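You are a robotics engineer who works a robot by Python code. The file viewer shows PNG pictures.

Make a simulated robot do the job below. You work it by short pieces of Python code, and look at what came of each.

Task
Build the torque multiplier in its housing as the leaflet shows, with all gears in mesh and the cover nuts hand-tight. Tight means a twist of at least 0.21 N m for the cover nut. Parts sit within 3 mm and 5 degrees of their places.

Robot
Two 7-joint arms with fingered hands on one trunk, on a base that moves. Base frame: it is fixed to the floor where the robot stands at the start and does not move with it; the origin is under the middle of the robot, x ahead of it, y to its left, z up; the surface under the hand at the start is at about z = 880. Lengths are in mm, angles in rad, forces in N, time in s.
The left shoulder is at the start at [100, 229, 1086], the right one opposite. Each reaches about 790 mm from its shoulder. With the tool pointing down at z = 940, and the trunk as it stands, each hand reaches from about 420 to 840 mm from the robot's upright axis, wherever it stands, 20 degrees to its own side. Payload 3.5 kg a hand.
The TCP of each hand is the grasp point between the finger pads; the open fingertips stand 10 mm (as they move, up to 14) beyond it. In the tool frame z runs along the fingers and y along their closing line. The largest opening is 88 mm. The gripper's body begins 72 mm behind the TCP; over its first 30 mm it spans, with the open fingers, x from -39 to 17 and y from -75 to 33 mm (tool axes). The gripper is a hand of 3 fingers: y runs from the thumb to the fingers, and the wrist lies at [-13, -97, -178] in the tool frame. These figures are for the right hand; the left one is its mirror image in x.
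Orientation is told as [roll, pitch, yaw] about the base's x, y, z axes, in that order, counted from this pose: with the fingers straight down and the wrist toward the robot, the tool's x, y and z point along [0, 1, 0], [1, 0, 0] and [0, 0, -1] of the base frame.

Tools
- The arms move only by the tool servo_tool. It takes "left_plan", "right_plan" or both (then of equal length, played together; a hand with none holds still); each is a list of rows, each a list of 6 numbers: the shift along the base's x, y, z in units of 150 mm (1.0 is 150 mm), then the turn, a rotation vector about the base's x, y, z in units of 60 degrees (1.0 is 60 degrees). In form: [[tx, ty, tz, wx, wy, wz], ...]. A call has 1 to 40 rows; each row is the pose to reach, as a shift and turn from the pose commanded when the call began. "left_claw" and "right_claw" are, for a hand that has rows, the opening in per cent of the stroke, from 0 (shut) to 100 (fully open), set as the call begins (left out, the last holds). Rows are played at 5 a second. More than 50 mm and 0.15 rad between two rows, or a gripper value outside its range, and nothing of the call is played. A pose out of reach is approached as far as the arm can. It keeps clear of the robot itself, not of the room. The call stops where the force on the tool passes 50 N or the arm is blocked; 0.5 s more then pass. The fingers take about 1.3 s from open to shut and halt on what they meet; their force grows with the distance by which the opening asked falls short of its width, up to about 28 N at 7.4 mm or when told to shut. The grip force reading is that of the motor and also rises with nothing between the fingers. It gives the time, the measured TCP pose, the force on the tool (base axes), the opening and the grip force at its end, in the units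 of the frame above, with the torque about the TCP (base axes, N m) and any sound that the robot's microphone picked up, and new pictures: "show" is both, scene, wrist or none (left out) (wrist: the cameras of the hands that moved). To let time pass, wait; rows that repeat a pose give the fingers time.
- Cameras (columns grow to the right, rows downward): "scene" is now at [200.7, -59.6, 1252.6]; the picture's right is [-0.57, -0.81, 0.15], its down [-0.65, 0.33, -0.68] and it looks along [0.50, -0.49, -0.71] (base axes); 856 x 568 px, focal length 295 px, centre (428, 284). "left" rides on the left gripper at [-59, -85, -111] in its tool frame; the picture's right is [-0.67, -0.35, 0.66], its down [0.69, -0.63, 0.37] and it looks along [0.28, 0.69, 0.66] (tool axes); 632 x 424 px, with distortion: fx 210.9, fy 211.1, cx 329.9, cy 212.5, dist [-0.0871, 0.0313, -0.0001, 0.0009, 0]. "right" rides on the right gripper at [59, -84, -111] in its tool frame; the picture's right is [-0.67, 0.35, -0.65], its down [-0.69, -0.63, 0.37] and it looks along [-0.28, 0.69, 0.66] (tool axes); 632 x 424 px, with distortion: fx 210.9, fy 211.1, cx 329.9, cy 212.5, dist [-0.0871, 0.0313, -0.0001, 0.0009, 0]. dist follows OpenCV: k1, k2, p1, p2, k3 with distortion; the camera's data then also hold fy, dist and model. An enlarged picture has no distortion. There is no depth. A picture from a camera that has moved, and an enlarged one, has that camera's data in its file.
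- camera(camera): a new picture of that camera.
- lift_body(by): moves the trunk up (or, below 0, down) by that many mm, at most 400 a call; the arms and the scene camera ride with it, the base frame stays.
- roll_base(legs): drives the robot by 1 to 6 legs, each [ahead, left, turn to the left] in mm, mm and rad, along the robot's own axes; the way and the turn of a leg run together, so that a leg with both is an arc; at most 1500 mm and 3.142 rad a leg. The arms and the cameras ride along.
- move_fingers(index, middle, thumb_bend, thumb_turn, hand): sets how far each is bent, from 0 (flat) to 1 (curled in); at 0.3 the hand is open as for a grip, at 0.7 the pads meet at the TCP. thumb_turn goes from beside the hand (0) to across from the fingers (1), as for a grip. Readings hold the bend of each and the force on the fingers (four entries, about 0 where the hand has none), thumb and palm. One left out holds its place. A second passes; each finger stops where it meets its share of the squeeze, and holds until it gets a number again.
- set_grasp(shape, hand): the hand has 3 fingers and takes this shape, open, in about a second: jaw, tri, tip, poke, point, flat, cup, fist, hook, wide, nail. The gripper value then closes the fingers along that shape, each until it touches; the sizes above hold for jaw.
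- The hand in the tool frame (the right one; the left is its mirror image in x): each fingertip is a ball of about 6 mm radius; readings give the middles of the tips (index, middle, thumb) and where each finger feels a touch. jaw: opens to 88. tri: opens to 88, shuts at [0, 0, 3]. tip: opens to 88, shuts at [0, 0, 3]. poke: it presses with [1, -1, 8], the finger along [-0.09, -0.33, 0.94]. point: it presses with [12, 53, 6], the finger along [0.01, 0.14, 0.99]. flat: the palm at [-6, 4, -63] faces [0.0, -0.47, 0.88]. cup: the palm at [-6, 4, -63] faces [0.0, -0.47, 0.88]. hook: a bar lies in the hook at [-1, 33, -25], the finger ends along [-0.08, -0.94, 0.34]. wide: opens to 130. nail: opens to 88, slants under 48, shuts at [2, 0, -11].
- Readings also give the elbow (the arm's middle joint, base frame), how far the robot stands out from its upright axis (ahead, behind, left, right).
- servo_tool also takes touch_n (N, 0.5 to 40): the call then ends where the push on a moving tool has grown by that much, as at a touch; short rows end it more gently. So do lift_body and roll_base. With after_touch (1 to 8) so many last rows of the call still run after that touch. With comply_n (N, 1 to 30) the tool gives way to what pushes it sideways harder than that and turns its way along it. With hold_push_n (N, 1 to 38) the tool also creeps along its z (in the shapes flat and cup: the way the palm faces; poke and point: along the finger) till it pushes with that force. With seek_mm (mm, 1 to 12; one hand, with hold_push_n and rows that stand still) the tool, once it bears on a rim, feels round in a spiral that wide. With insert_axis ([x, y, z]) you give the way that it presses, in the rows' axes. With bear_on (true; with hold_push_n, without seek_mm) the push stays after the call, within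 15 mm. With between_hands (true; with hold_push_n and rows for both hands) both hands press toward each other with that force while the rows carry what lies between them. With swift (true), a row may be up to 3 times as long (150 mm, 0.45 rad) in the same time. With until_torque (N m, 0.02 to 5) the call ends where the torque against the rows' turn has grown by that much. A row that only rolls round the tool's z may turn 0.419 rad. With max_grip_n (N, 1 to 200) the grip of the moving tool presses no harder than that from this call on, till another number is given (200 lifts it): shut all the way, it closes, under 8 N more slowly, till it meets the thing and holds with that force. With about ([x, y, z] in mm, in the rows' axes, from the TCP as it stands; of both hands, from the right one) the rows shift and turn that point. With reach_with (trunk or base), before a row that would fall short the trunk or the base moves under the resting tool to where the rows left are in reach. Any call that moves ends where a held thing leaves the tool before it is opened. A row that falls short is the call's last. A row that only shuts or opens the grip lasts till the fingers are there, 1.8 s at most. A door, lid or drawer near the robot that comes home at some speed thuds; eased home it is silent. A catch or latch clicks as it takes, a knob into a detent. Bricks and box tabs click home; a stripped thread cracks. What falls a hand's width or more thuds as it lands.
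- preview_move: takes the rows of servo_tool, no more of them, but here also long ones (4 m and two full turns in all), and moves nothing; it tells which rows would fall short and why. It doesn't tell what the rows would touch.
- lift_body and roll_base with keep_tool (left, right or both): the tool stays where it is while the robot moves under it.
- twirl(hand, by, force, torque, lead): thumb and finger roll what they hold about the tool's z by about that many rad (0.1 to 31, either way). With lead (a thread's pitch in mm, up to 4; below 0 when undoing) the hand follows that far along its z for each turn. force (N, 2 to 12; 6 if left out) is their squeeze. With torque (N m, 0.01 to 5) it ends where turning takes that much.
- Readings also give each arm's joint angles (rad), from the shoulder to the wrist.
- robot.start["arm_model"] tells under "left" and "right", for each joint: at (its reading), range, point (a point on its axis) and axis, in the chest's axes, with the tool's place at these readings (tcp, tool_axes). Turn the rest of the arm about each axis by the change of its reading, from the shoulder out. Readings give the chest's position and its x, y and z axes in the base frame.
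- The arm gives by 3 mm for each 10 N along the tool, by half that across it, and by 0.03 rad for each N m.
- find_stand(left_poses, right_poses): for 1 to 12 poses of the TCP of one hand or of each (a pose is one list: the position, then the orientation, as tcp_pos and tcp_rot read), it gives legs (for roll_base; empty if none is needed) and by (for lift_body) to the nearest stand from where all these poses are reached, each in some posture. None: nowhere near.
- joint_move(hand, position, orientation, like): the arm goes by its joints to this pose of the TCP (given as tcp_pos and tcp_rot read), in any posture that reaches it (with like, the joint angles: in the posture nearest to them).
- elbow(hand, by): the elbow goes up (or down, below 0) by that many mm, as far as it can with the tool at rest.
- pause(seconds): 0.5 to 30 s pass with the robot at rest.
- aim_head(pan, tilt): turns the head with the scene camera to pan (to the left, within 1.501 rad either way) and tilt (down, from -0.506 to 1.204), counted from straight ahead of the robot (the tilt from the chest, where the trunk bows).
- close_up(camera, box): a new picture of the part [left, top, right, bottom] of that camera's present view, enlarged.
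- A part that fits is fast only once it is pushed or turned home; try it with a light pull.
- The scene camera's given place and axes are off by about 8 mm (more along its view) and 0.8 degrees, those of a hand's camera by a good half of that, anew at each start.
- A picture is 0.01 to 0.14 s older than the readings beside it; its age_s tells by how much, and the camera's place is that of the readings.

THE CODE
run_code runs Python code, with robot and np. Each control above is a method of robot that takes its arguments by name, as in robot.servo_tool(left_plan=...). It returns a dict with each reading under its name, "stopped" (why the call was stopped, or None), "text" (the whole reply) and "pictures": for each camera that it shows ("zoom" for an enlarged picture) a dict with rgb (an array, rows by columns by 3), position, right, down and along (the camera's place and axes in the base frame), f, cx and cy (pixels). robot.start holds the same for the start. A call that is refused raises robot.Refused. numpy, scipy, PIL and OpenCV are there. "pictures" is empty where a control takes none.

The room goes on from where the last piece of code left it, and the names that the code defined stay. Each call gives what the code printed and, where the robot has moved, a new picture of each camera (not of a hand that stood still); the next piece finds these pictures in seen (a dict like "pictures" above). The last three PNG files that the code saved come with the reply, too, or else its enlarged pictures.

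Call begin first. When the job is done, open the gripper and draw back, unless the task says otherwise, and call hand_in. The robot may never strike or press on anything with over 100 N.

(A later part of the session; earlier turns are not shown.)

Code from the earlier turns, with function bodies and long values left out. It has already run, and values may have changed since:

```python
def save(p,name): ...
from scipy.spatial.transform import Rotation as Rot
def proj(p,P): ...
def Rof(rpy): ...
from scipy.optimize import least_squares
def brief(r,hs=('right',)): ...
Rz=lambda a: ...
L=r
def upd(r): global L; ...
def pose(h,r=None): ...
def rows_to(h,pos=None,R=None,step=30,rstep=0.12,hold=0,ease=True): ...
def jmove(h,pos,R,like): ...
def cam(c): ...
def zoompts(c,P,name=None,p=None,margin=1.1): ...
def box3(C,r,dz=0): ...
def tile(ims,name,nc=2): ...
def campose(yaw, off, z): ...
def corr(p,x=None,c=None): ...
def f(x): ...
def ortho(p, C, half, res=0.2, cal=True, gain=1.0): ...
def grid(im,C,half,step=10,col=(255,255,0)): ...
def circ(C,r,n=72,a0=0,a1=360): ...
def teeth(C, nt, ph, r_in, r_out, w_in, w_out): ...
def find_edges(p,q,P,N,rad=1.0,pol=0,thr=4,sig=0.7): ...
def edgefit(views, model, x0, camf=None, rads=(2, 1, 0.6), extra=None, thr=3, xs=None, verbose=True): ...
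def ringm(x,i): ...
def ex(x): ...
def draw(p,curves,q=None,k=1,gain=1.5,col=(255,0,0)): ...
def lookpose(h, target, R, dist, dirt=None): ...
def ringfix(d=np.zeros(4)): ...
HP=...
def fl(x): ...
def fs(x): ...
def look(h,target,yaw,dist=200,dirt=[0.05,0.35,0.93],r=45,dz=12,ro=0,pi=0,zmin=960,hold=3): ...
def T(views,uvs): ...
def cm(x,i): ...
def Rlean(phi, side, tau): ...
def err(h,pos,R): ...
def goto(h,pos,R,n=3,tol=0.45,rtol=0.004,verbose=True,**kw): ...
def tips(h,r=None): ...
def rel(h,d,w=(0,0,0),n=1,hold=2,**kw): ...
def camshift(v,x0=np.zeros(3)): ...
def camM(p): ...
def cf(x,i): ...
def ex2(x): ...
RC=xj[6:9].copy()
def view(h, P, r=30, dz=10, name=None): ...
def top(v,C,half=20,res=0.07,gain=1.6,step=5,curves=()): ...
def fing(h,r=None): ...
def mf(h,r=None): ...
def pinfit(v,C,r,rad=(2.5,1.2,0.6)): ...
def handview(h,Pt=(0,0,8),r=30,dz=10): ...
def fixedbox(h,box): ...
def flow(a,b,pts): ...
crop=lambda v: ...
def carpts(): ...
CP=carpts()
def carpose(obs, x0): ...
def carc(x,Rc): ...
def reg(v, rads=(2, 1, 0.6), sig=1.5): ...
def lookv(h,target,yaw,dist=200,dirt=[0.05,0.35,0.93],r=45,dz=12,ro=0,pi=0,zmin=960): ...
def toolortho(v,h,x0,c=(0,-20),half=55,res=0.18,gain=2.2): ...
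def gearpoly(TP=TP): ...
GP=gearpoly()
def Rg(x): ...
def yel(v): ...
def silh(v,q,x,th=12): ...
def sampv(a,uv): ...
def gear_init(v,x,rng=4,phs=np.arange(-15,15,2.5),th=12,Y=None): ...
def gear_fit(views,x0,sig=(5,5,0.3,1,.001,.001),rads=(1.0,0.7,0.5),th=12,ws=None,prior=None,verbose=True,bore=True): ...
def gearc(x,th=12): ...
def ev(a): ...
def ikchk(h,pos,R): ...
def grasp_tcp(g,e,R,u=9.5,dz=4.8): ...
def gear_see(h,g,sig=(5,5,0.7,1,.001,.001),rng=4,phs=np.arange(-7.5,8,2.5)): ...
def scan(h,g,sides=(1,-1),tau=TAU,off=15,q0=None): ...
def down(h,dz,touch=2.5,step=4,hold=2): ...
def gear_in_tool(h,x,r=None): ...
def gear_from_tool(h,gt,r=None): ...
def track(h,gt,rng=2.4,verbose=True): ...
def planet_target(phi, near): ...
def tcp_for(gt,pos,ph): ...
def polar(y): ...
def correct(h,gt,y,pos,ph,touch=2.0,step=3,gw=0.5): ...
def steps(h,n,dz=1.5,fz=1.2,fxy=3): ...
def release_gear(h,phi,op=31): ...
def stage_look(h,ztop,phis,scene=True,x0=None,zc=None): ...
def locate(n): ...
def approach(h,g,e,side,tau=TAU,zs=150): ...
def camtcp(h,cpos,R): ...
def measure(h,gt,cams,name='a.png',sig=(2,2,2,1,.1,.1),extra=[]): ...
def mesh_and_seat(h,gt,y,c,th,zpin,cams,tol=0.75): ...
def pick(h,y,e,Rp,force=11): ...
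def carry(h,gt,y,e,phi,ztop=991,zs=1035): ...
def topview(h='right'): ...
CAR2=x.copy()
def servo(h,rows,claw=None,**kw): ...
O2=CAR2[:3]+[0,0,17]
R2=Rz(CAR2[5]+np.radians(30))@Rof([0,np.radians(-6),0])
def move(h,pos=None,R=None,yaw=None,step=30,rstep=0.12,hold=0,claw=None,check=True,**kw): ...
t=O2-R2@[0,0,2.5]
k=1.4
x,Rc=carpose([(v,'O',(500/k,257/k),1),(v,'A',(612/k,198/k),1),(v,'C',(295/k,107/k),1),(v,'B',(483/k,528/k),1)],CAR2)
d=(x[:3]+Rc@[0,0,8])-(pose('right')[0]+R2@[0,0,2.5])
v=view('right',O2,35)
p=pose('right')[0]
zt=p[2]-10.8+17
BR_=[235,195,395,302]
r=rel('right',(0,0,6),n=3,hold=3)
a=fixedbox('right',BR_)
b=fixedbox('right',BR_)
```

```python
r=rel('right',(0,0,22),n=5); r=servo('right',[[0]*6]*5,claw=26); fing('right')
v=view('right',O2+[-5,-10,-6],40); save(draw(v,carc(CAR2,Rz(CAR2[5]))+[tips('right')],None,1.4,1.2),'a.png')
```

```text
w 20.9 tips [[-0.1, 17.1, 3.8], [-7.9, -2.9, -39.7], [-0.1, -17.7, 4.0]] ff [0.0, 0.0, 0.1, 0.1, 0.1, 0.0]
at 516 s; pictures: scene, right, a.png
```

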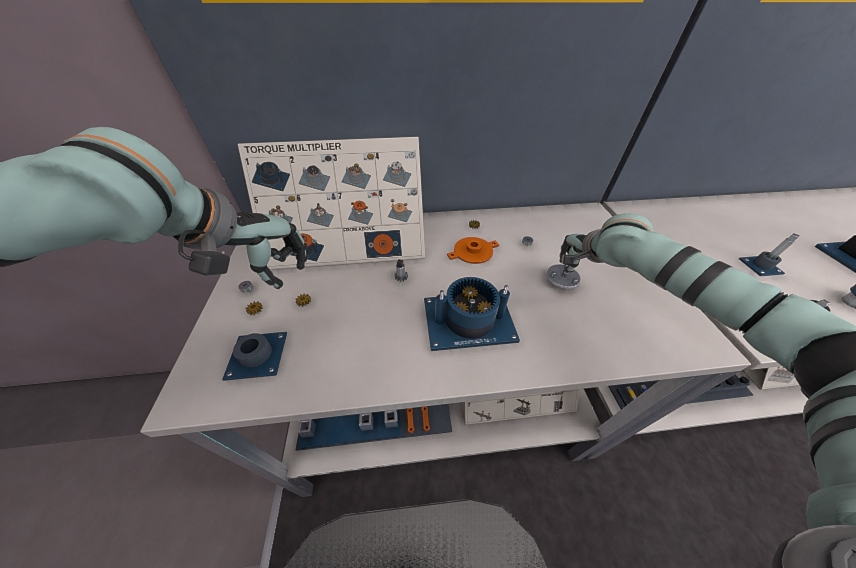

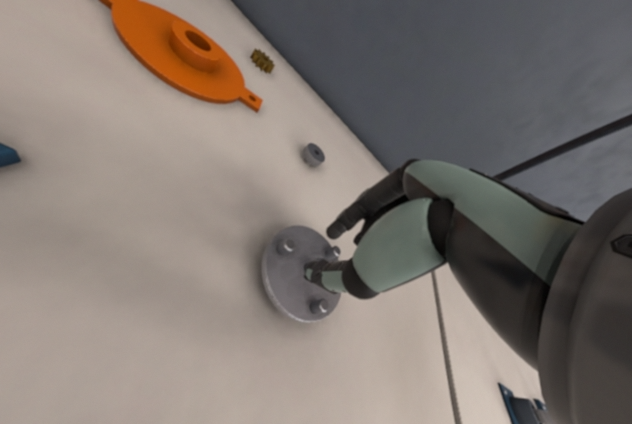

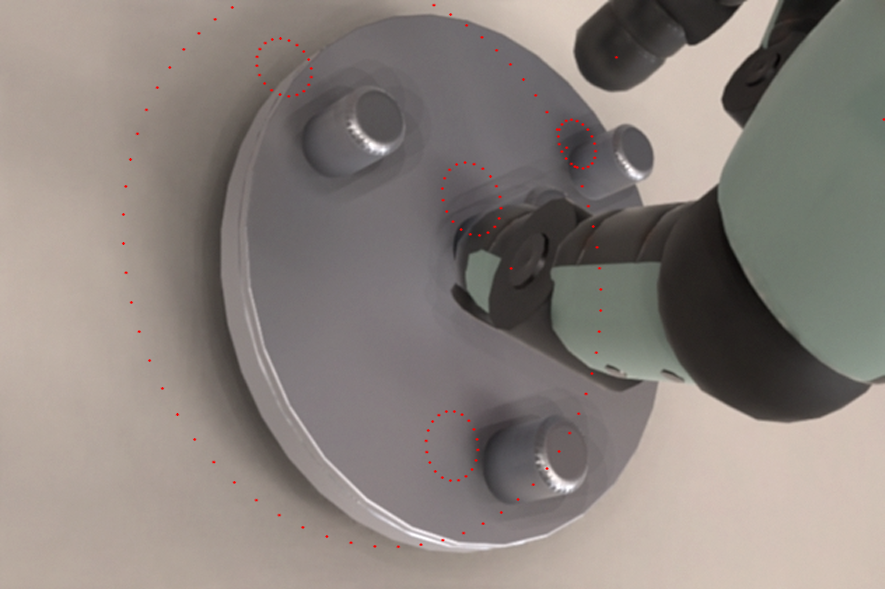

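```python
def carflat(obs,x0,z=None):
    # level carrier; z fixed if given
    def X(y): return np.r_[y[0],y[1],y[3] if z is None else z,0,0,y[2]]
    f=lambda y: np.concatenate([(proj(corr(v),X(y)[:3]+Rz(y[2])@CP[n])[0]-uv)*w for v,n,uv,w in obs]+[[(y[3]-x0[2])*0.5]])
    s=least_squares(f,[x0[0],x0[1],x0[5],x0[2]],x_scale=[1,1,.02,1]); x=X(s.x); print('pos',x[:3],'yaw %.1f'%np.degrees(x[5]),'res',s.fun.round(1)); return x
x=carflat([(v,'A',(635/k,151/k),1),(v,'C',(379/k,117/k),1),(v,'B',(566/k,451/k),1)],CAR2)
print(R2.T@(x[:3]-CAR2[:3]))
CAR2=x
```

```text
pos [ 325.01 -754.86  898.32] yaw -53.0 res [ 0.9 -0.6 -0.1  0.4 -0.6  0.  -0.8]
[-14.96   8.32   2.58]
at 516 s; pictures: none, as the robot has not moved
```

```python
CAR2[2]=900; O2=CAR2[:3]+[0,0,17]; CAR2[:2]+=[-0.6,1.3]; R2=Rz(CAR2[5]+np.radians(30))@Rof([0,np.radians(-4),0])
O2=CAR2[:3]+[0,0,17]; t=O2-R2@[0,0,3]; t[2]=O2[2]+15
move('right',t,R2,step=6,hold=2)
r=down('right',26,touch=1.5,step=2); brief(r)
r=rel('right',(0,0,1.0))
def pincheck(h,name='a.png'):
    p,R=pose(h); zt=p[2]-10.8+17; m=p+R@[0,0,3]; v=view(h,np.r_[m[:2],zt-6],35)
    tile([top(v,[m[0],m[1],zt],12,0.04,step=2,gain=1.4,curves=[circ(np.r_[m[:2],zt],5,24)]),draw(v,[tips(h)],None,1.4,1.2)],name); print('mid',m); return v
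v=pincheck('right')
```

```text
t=520 stopped=stopped in row 13 (right hand): the force on the tool changed by as much as was asked; the commanded pose now lies on the row's line, as far along as the tool got 
 right pos [323.6, -753.8, 910.1] rot [0.0, -0.065, -0.4] F [-0.6, 0.2, 1.0] M [-0.05, 0.02, -0.01] w 20.8 gf 0.2 right joints allow a turn about the tool's z of: [1.92, -1.047] stopped in row 13 (right hand): the force on the tool changed by as much as was asked; the commanded pose now lies on the row's line, as far along as the tool got
mid [ 323.78 -754.38  907.21]
at 521 s; pictures: scene, right, a.png
```

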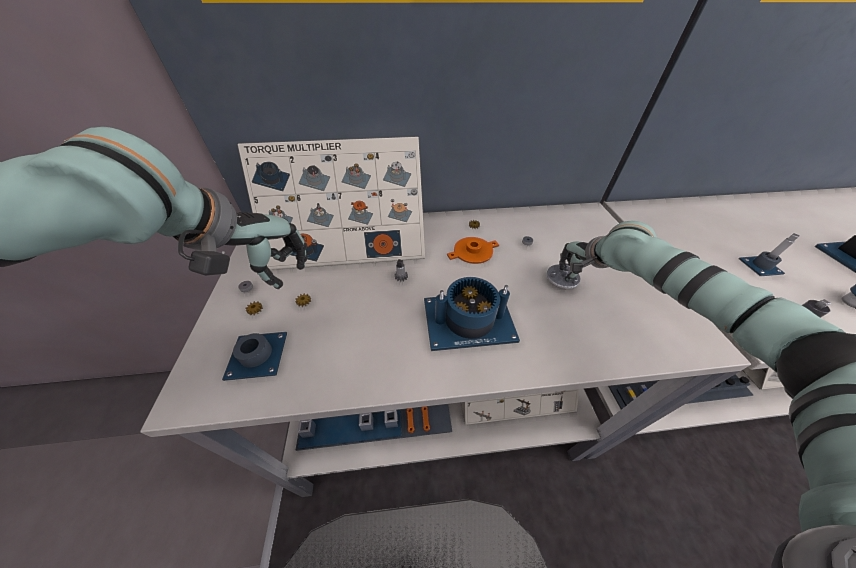

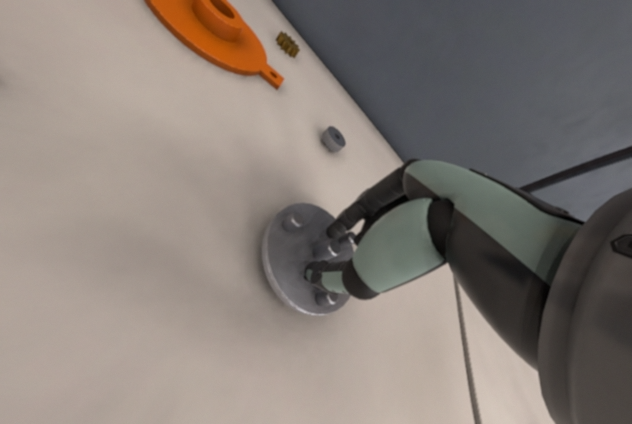

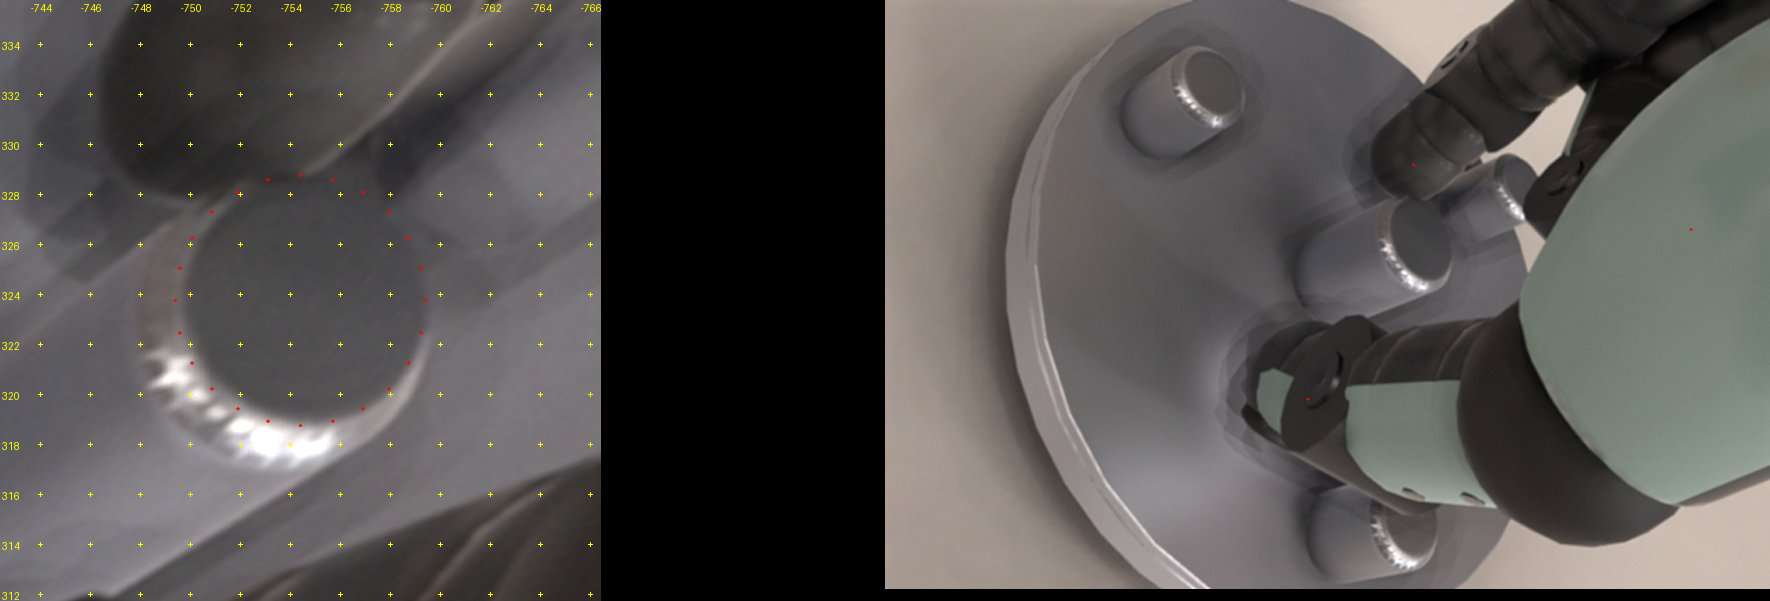

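```python
r=rel('right',pose('right')[1]@[-0.5,0,0]+[0,0,0.3])
r=servo('right',[[0]*6]*10,claw=0,max_grip_n=7.5); fing('right'); print(r['right_gripper_force'],r.get('right_touch'))
a=fixedbox('right',BR_); ims=[a]
if r['right_finger forces'][0]>2:
    r=rel('right',(0,0,6),n=3,hold=3); print(mf('right')); fing('right'); ims.append(fixedbox('right',BR_))
    for i in range(3):
        upd(robot.pause(seconds=3)); print(mf('right')); fing('right')
    ims.append(fixedbox('right',BR_))
tile(ims,'a.png',3)
```

```text
w 5.1 tips [[0.2, 8.0, 3.8], [-6.7, -2.9, -48.2], [0.0, -12.0, 1.1]] ff [8.0, 0.0, 0.0, 0.0, 7.4, 0.1]
7.3 [[0.0, 3.8, 3.7], None, [-0.1, -7.0, 3.8]]
[-0.21 -0.14 -2.37]
 w 6.1 tips [[1.0, 7.0, 3.9], [-7.0, -2.1, -49.5], [0.0, -12.0, 1.1]] ff [7.4, 0.0, 0.0, 0.0, 7.3, 0.1]
[ 0.09 -0.13 -2.07]
 w 6.1 tips [[1.0, 7.0, 3.9], [-7.0, -2.1, -49.5], [0.0, -12.0, 1.1]] ff [7.4, 0.0, 0.0, 0.1, 7.4, 0.0]
[-0.02 -0.03 -2.12]
 w 6.1 tips [[1.0, 7.0, 3.9], [-7.0, -2.1, -49.5], [0.0, -12.0, 1.1]] ff [7.3, 0.0, 0.1, 0.1, 7.4, 0.1]
[ 0.    0.04 -1.96]
 w 6.1 tips [[1.0, 7.0, 3.9], [-7.0, -2.1, -49.5], [0.0, -12.0, 1.1]] ff [7.5, 0.1, 0.0, 0.0, 7.3, 0.1]
at 535 s; pictures: scene, right, a.png
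```

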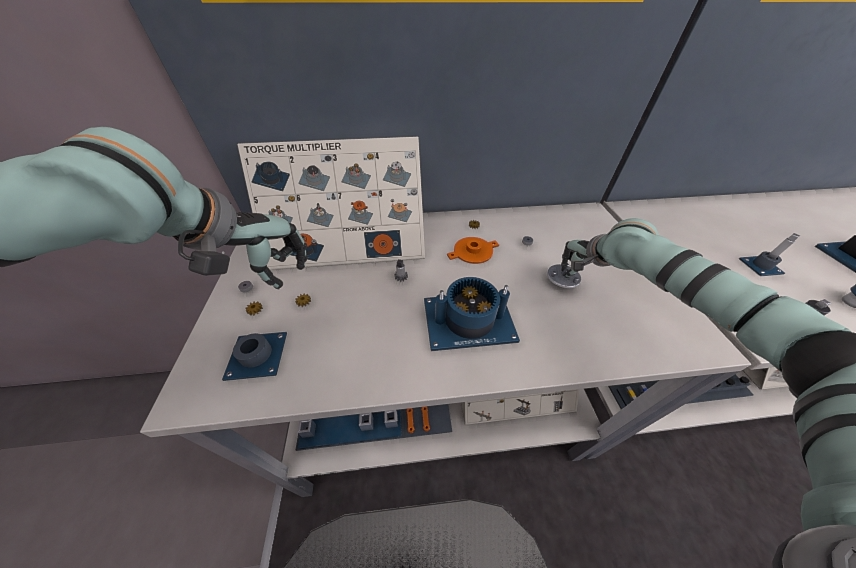

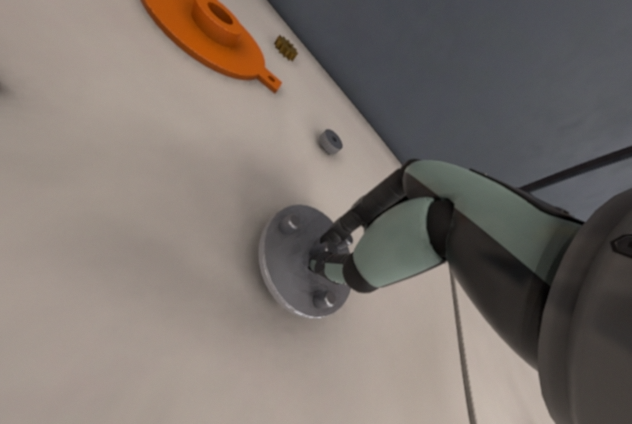

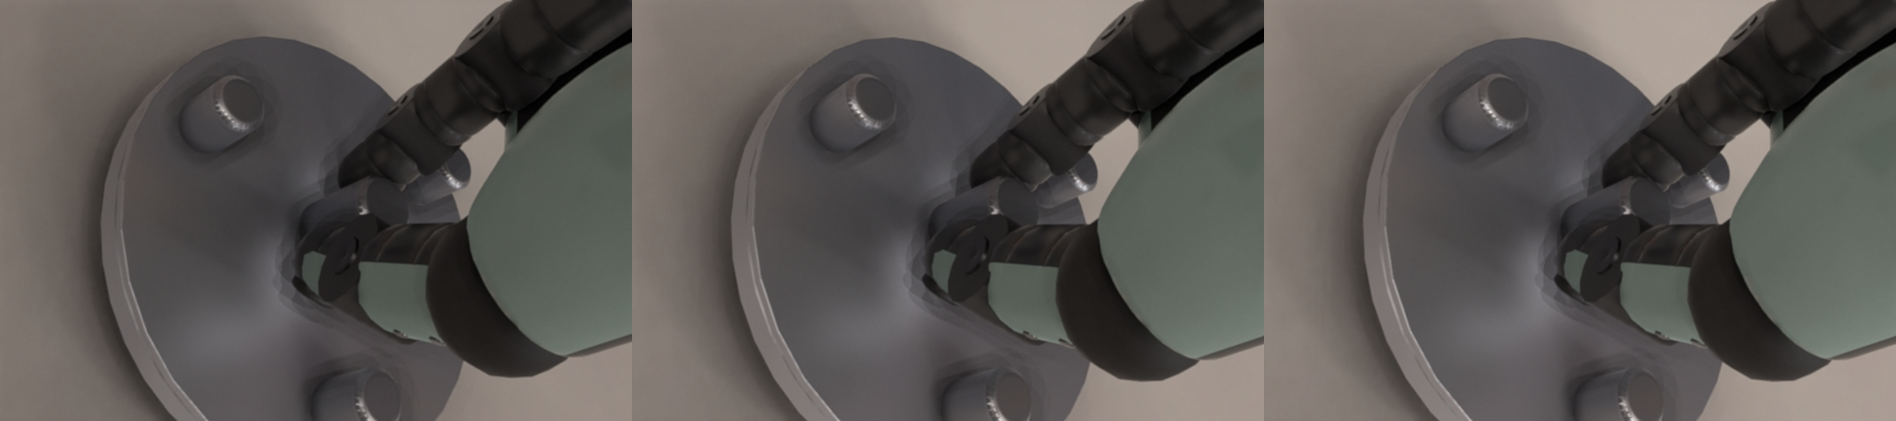

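```python
Rl=Rz(np.radians(-45))@Rof([0,np.radians(-28),0]); tl=camtcp('left',[240,-240,992],Rl); print(tl); ikchk('left',tl,Rl)
servo('left',[[0]*6]*2,claw=8)
move('left',tl+[0,0,90],Rl); move('left',tl,Rl,step=10,hold=1); print(L['left_joint angles'],L['left_elbow'])
p,R=pose('right'); Rt=Rz(np.radians(30))@R
move('right',[p[0],p[1],1035],step=10); fing('right')
move('right',[RC[0],RC[1],1035],Rt,step=12,rstep=0.05,hold=3); brief(L); fing('right')
P=pose('right')[0]; vl=view('left',P-[0,0,18],44,16); vr=view('right',P-[0,0,8],42,10); sv=reg(view('scene',P-[0,0,40],56,35))
xx=np.r_[P+[0,0,-10.5],0,0,np.radians(-23)]
tile([draw(w,carc(xx,Rz(xx[5])),None,k,1.5) for w,k in ((vl,1.35),(vr,1.35),(sv,1))],'a.png')
```

```text
[ 371.58 -287.57  933.53]
ik [ 0.47  0.48 -0.74  2.03  0.28 -1.18  1.06] 0.0 margin 0.48 elbow [205.93 112.65 969.81]
[0.906, 0.773, -1.244, 2.066, 0.262, -1.239, 1.714] [299.6, 122.6, 1080.6]
 w 4.9 tips [[1.7, 8.1, 3.8], [-7.0, -2.1, -49.5], [1.0, -10.8, 2.4]] ff [7.6, 0.0, 0.0, 0.1, 7.4, 0.0]
t=549 stopped=None 
 right pos [325.9, -474.8, 1035.6] rot [0.002, -0.069, 0.123] F [0.4, -0.4, -1.4] M [0.01, 0.01, -0.02] w 5.3 gf 7.4 right joints allow a turn about the tool's z of: [1.396, -2.094]
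 w 5.3 tips [[1.7, 8.1, 3.8], [-7.0, -2.1, -49.5], [-0.4, -11.0, 1.6]] ff [7.5, 0.0, 0.0, 0.0, 7.2, 0.1]
at 549 s; pictures: scene, right, left, a.png
```

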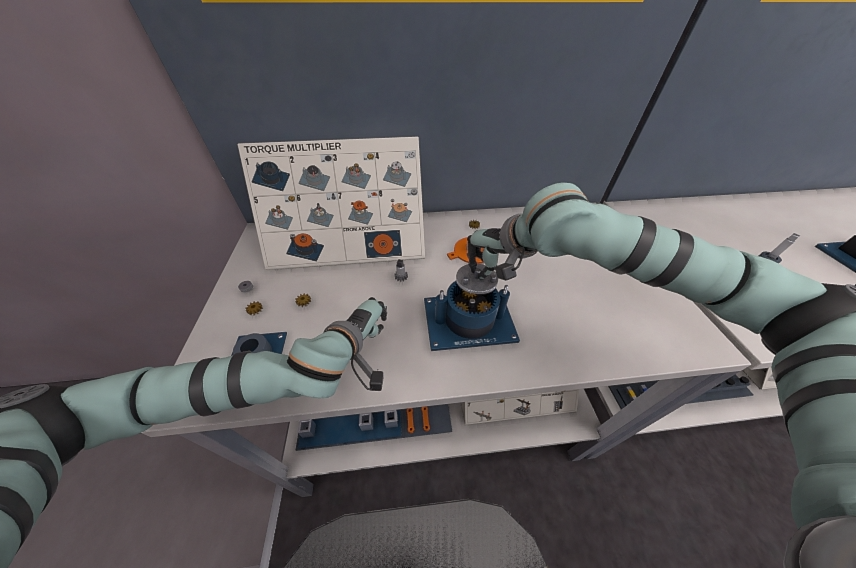

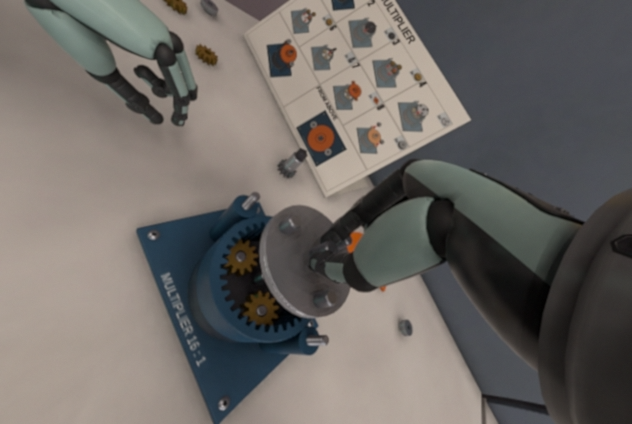

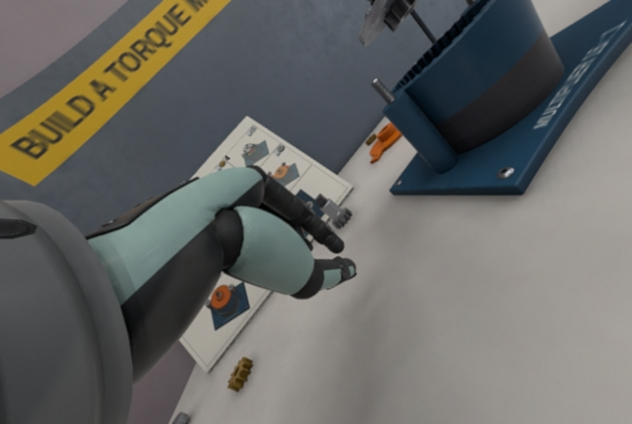

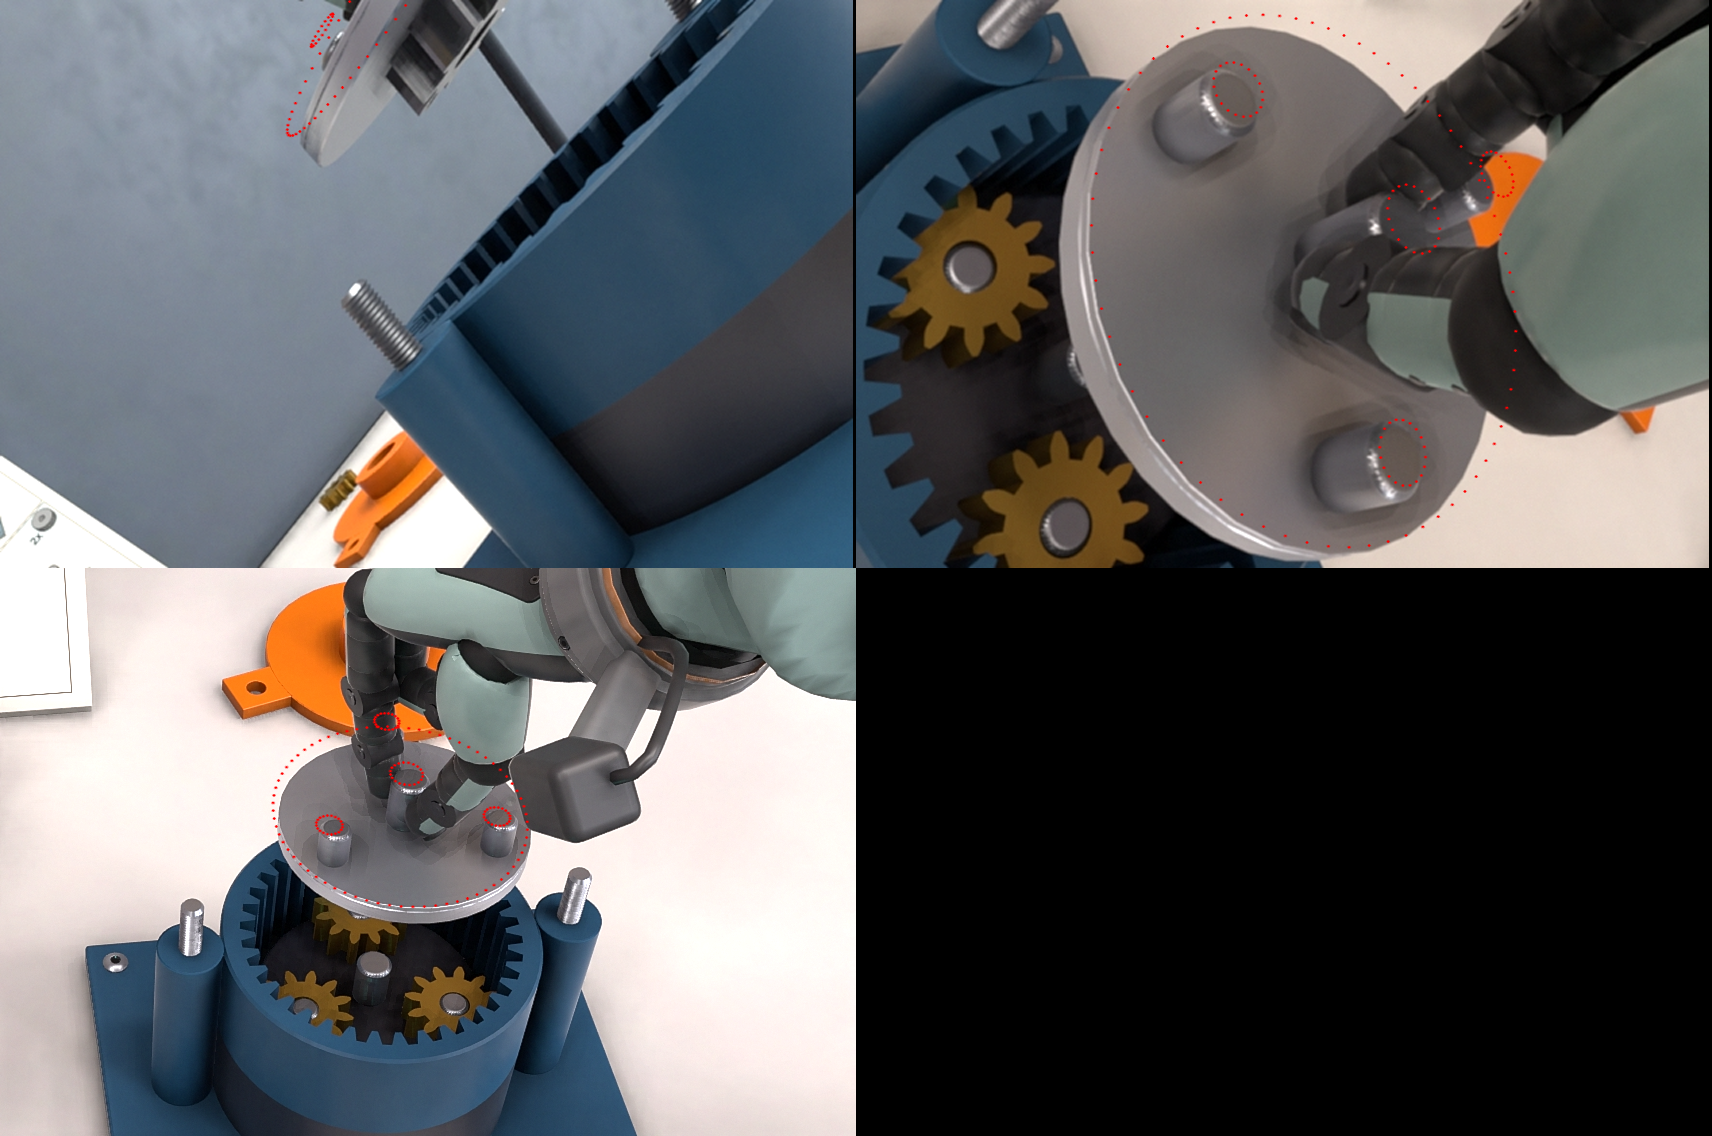

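```python
Rl=Rz(np.radians(-56))@Rof([0,np.radians(-38),0]); tl=camtcp('left',[240,-240,985],Rl); print(tl)
move('left',tl,Rl,step=10,rstep=0.06,hold=2)
P=pose('right')[0]; vl=view('left',P-[0,0,15],44,16); vl2=view('left',P-[0,0,24],20,8); vr=view('right',P-[0,0,8],42,10); sv=reg(view('scene',P-[0,0,40],56,35))
tile([draw(w,[],None,k,1.6) for w,k in ((vl,1.35),(vl2,1.35),(vr,1.35),(sv,1))],'a.png')
```

```text
[ 364.68 -318.63  949.41]
at 551 s; pictures: scene, left, a.png
```

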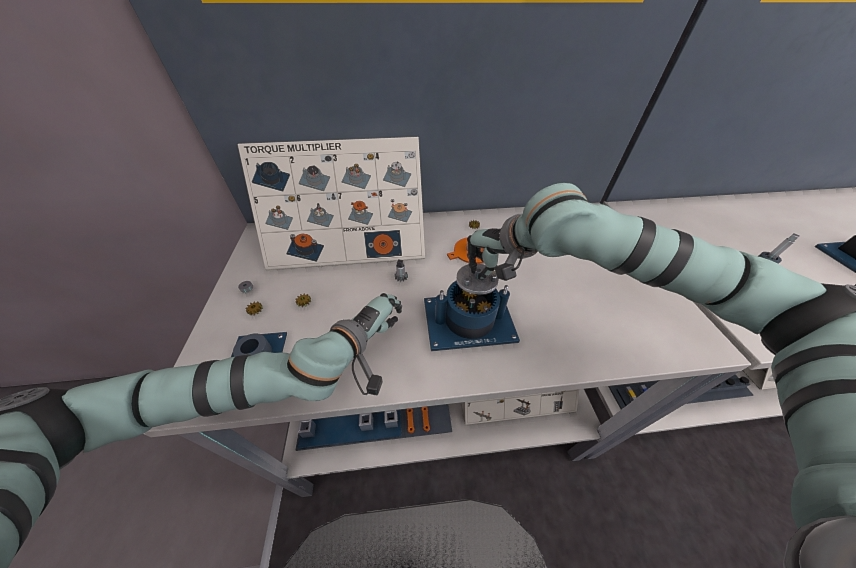

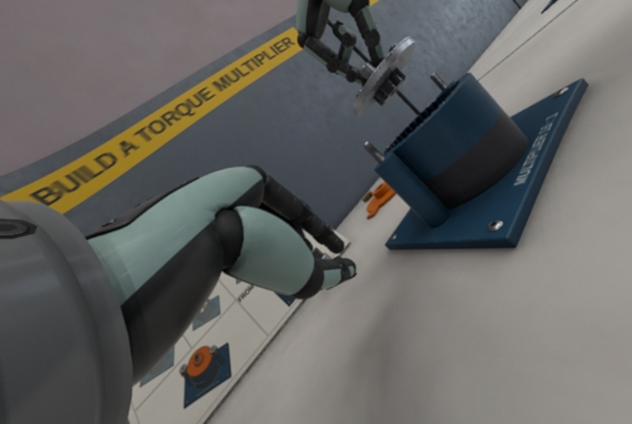

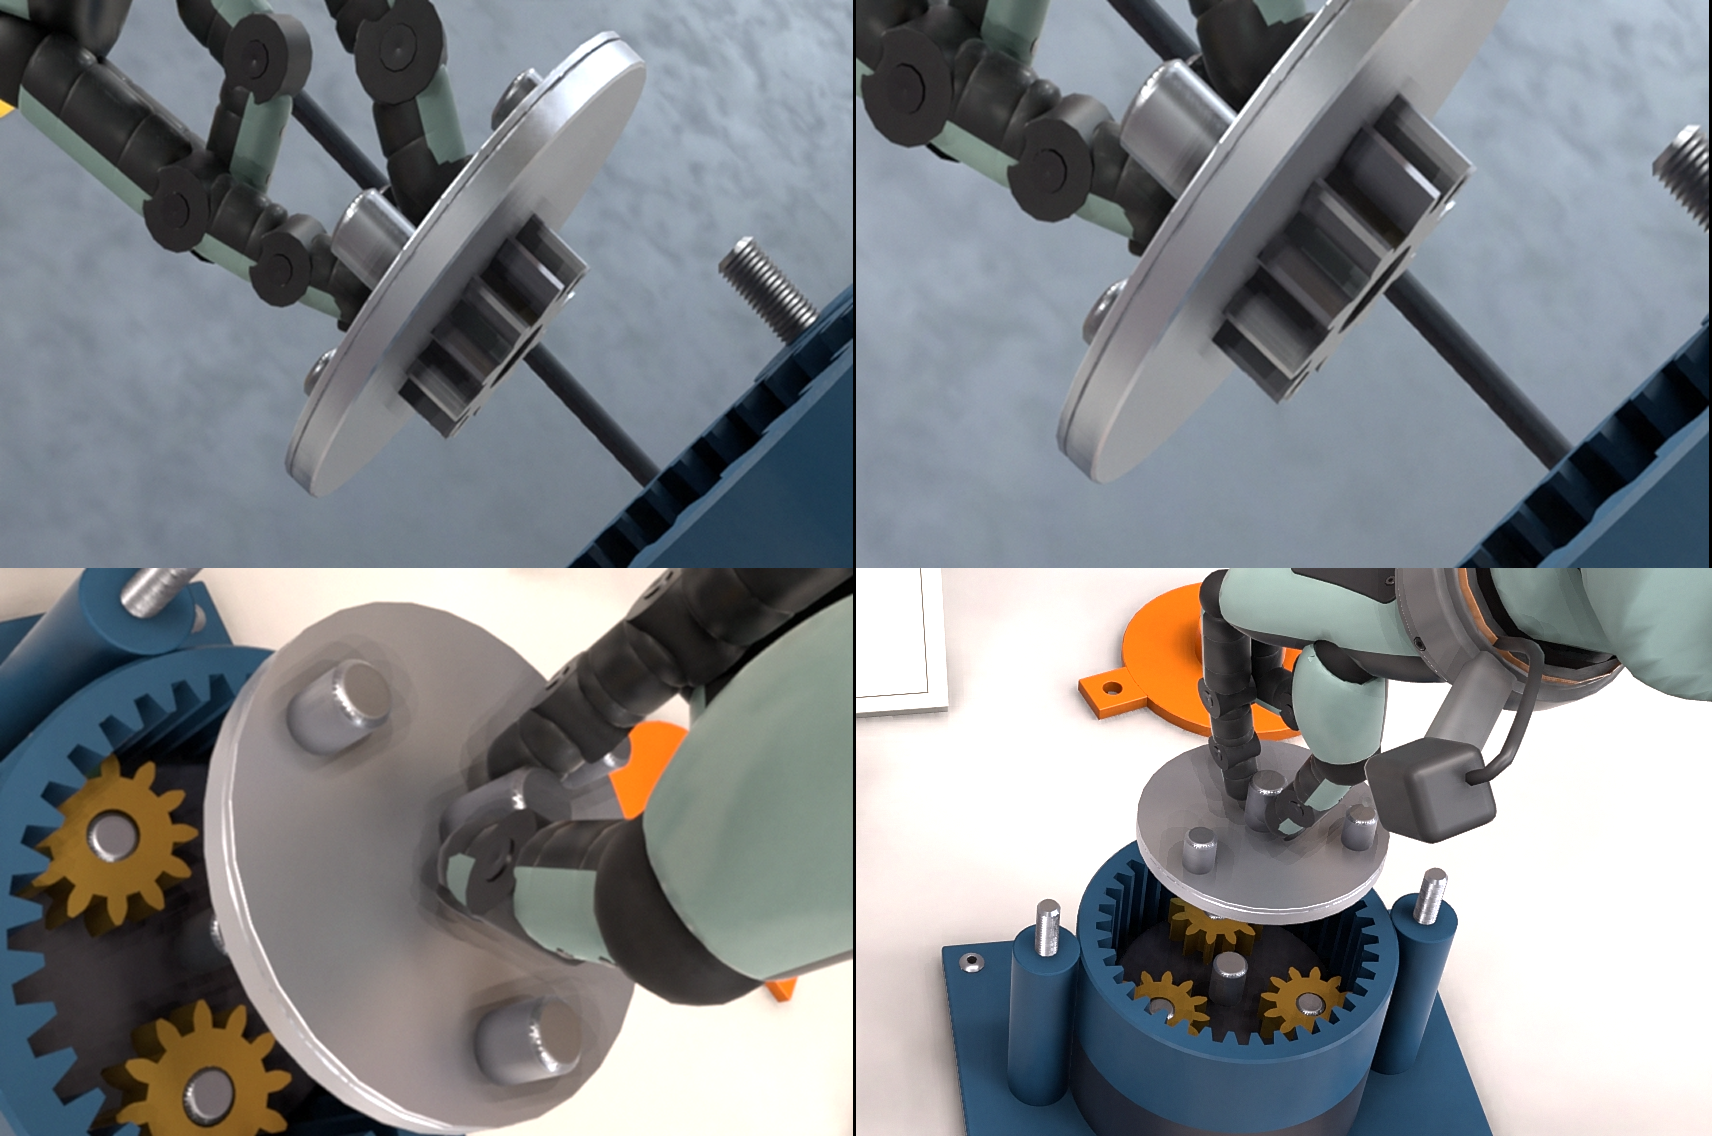

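```python
k=1.35
obs2=[(vr,'C',(365/k,120/k),1),(vr,'B',(553/k,466/k),1),(vr,'O',(545/k,227/k),.5),(sv,'O',(412,212),1),(sv,'C',(345,267),1),(sv,'B',(506,245),1)]
x,Rc=carpose(obs2,xx)
bot=np.array([(1437,197),(1392,247),(1335,327),(1291,371)])-[856,0]; topp=np.array([(1372,125),(1315,183),(1260,258),(1226,315)])-[856,0]
ql=corr(vl2); best=[]
for ph in np.arange(0,30,1.):
  for k0 in range(12):
    a_=np.radians(ph+30*(k0-np.arange(4))); pts=np.r_[np.c_[17*np.cos(a_),17*np.sin(a_),np.full(4,-18.5)],np.c_[17*np.cos(a_),17*np.sin(a_),np.full(4,-6.)]]
    W_=x[:3]+pts@Rc.T
    if ((W_[:4].mean(0)-x[:3])[:2]@(ql['position']-x[:3])[:2])<0: continue
    d=proj(ql,W_)-np.r_[bot,topp]/k; best.append((np.abs(d-d.mean(0)).mean(),ph,k0,d.mean(0)))
best.sort(key=lambda b:b[0]); print(*best[:6],sep='\n')
def sunc(x,Rc,ph,z0=-6,z1=-18.5):
    G=GP@Rz(np.radians(ph)).T; return [x[:3]+(G+[0,0,z1])@Rc.T]+[x[:3]+np.array([[17*np.cos(a),17*np.sin(a),z] for a in np.radians(ph+30*np.arange(12)) for z in np.linspace(z0,z1,5)])@Rc.T]
tile([draw(w,carc(x,Rc)+sunc(x,Rc,best[0][1])+[x[:3]+circ([0,0,-6],40)[0]@Rc.T],None,1.35,1.6) for w in (vl,vl2)],'a.png')
```

```text
pos [ 322.9  -473.37 1024.76] tilt [4.73 1.95] yaw -13.3 res [-0.3 -0.6  1.9  0.9  1.1  1.7 -1.2 -0.   0.5  0.3 -2.4  2.3]
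(np.float64(3.0659431705366984), np.float64(14.0), 5, array([-25.17, -22.  ]))
(np.float64(3.0677264815245104), np.float64(13.0), 5, array([-26.28, -20.63]))
(np.float64(3.068107207554396), np.float64(15.0), 5, array([-24.06, -23.38]))
(np.float64(3.107629487727255), np.float64(16.0), 5, array([-22.94, -24.75]))
(np.float64(3.136559243913243), np.float64(12.0), 5, array([-27.38, -19.25]))
(np.float64(3.1482597509366523), np.float64(17.0), 5, array([-21.81, -26.13]))
at 551 s; pictures: a.png
```

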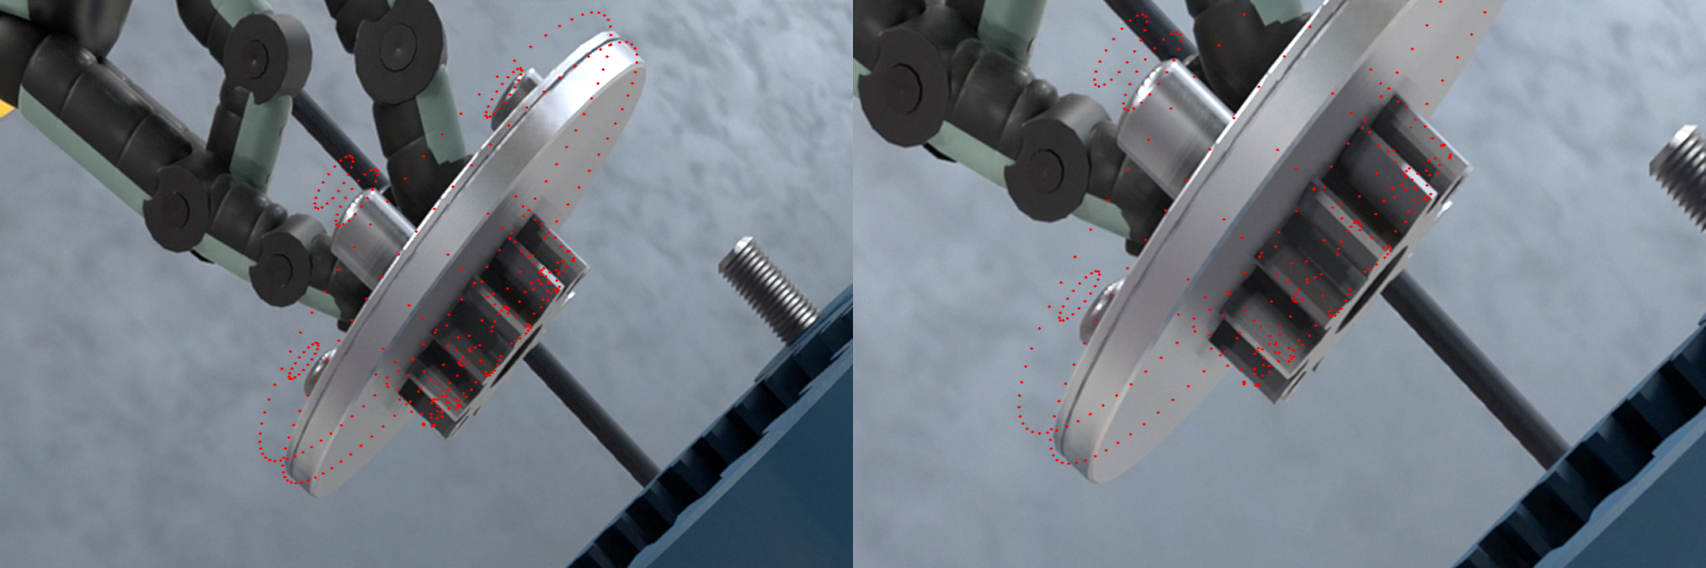

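```python
vw=view('left',RC+[0,0,25],66,35)
save(draw(vw,ringfix()[1:2]+[circ(HP['SL'],3,16),circ(HP['SR'],3,16),circ(RC-[0,0,40],54,72),tips('right')],None,2.2,1.6),'a.png')
```

```text
at 551 s; pictures: a.png
```

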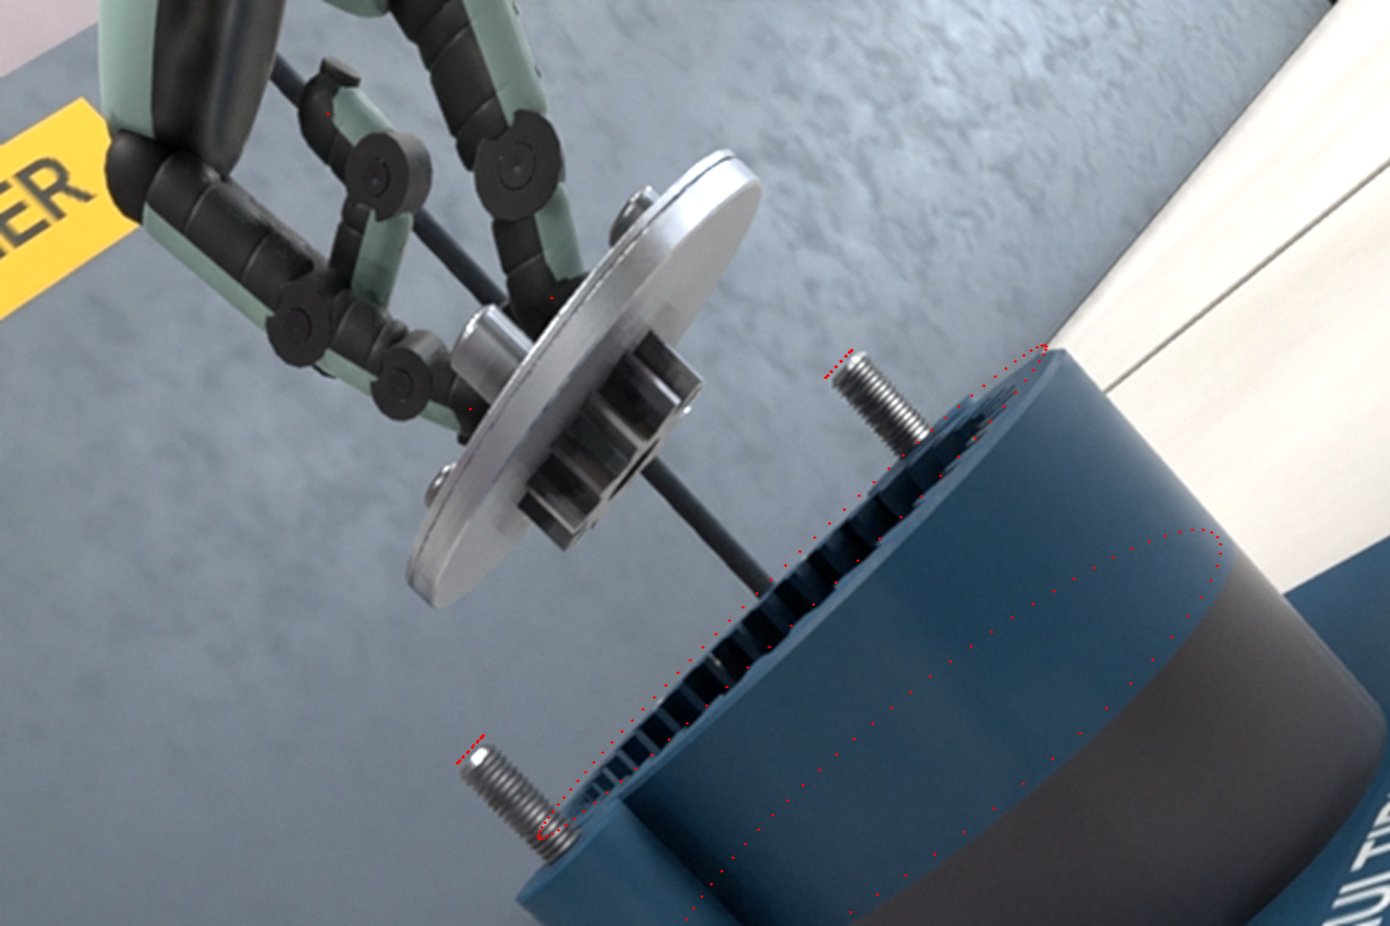

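```python
k=1.35
def shifted(v,s): w=dict(v); w['position']=np.array(v['position'])+s; return w
# camera shift from stud tops and ring ends
f=lambda s: np.r_[(proj(corr(shifted(vw,s)),[HP['SL'],HP['SR']])-np.array([(475,753),(845,367)])/2.2).ravel(),s/2]
sl=least_squares(f,np.zeros(3)).x; print(sl)
vls,vl2s=shifted(vl,sl),shifted(vl2,sl)
def Rx_(x): return Rot.from_rotvec([x[3],x[4],0]).as_matrix()@Rz(x[5])
def f(y):
    x=y[:6]; R=Rx_(x); ph,h1,h0=y[6:]
    o=[(proj(corr(v),x[:3]+R@CP[n])[0]-uv)*w for v,n,uv,w in obs2]
    o.append(proj(corr(vls),x[:3]+R@CP['C'])[0]-np.array([352,215])/k)
    a_=ph+np.radians(30*(5-np.arange(4))); pts=np.r_[np.c_[17*np.cos(a_),17*np.sin(a_),np.full(4,-h1)],np.c_[17*np.cos(a_),17*np.sin(a_),np.full(4,-h0)],[[0,0,-h1]]]
    o.append(((proj(corr(vl2s),x[:3]+pts@R.T)-np.r_[bot,topp,[[517,289]]]/k)*0.5).ravel()); o.append([(h0-6)*3])
    return np.concatenate(o)
s=least_squares(f,np.r_[x,np.radians(14),18.5,6],x_scale=[1,1,1,.02,.02,.02,.02,1,1]); y=s.x; print(y[:3],np.degrees(y[3:7]),y[7:],s.fun.round(1))
x=y[:6]; Rc=Rx_(x)
tile([draw(w,carc(x,Rc)+sunc(x,Rc,np.degrees(y[6]),-y[8],-y[7])+[x[:3]+circ([0,0,-6],40)[0]@Rc.T],None,1.35,1.6) for w in (vls,vl2s)],'a.png')
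```

```text
[ 0.46 -0.47  1.09]
[ 323.95 -475.24 1022.34] [  2.22   3.53 -15.36  16.2 ] [19.17  7.31] [-0.4  3.1  2.5  1.2  0.2  3.2 -1.9  1.3 -2.2  2.  -2.3  2.2 -2.7  1.2  0.5 -1.1 -2.2  1.8 -1.  -2.7  0.9  1.8 -2.3 -0.1 -0.4 -0.   0.7 -2.  -0.1 -1.2  0.6  1.7  3.9]
at 551 s; pictures: a.png
```

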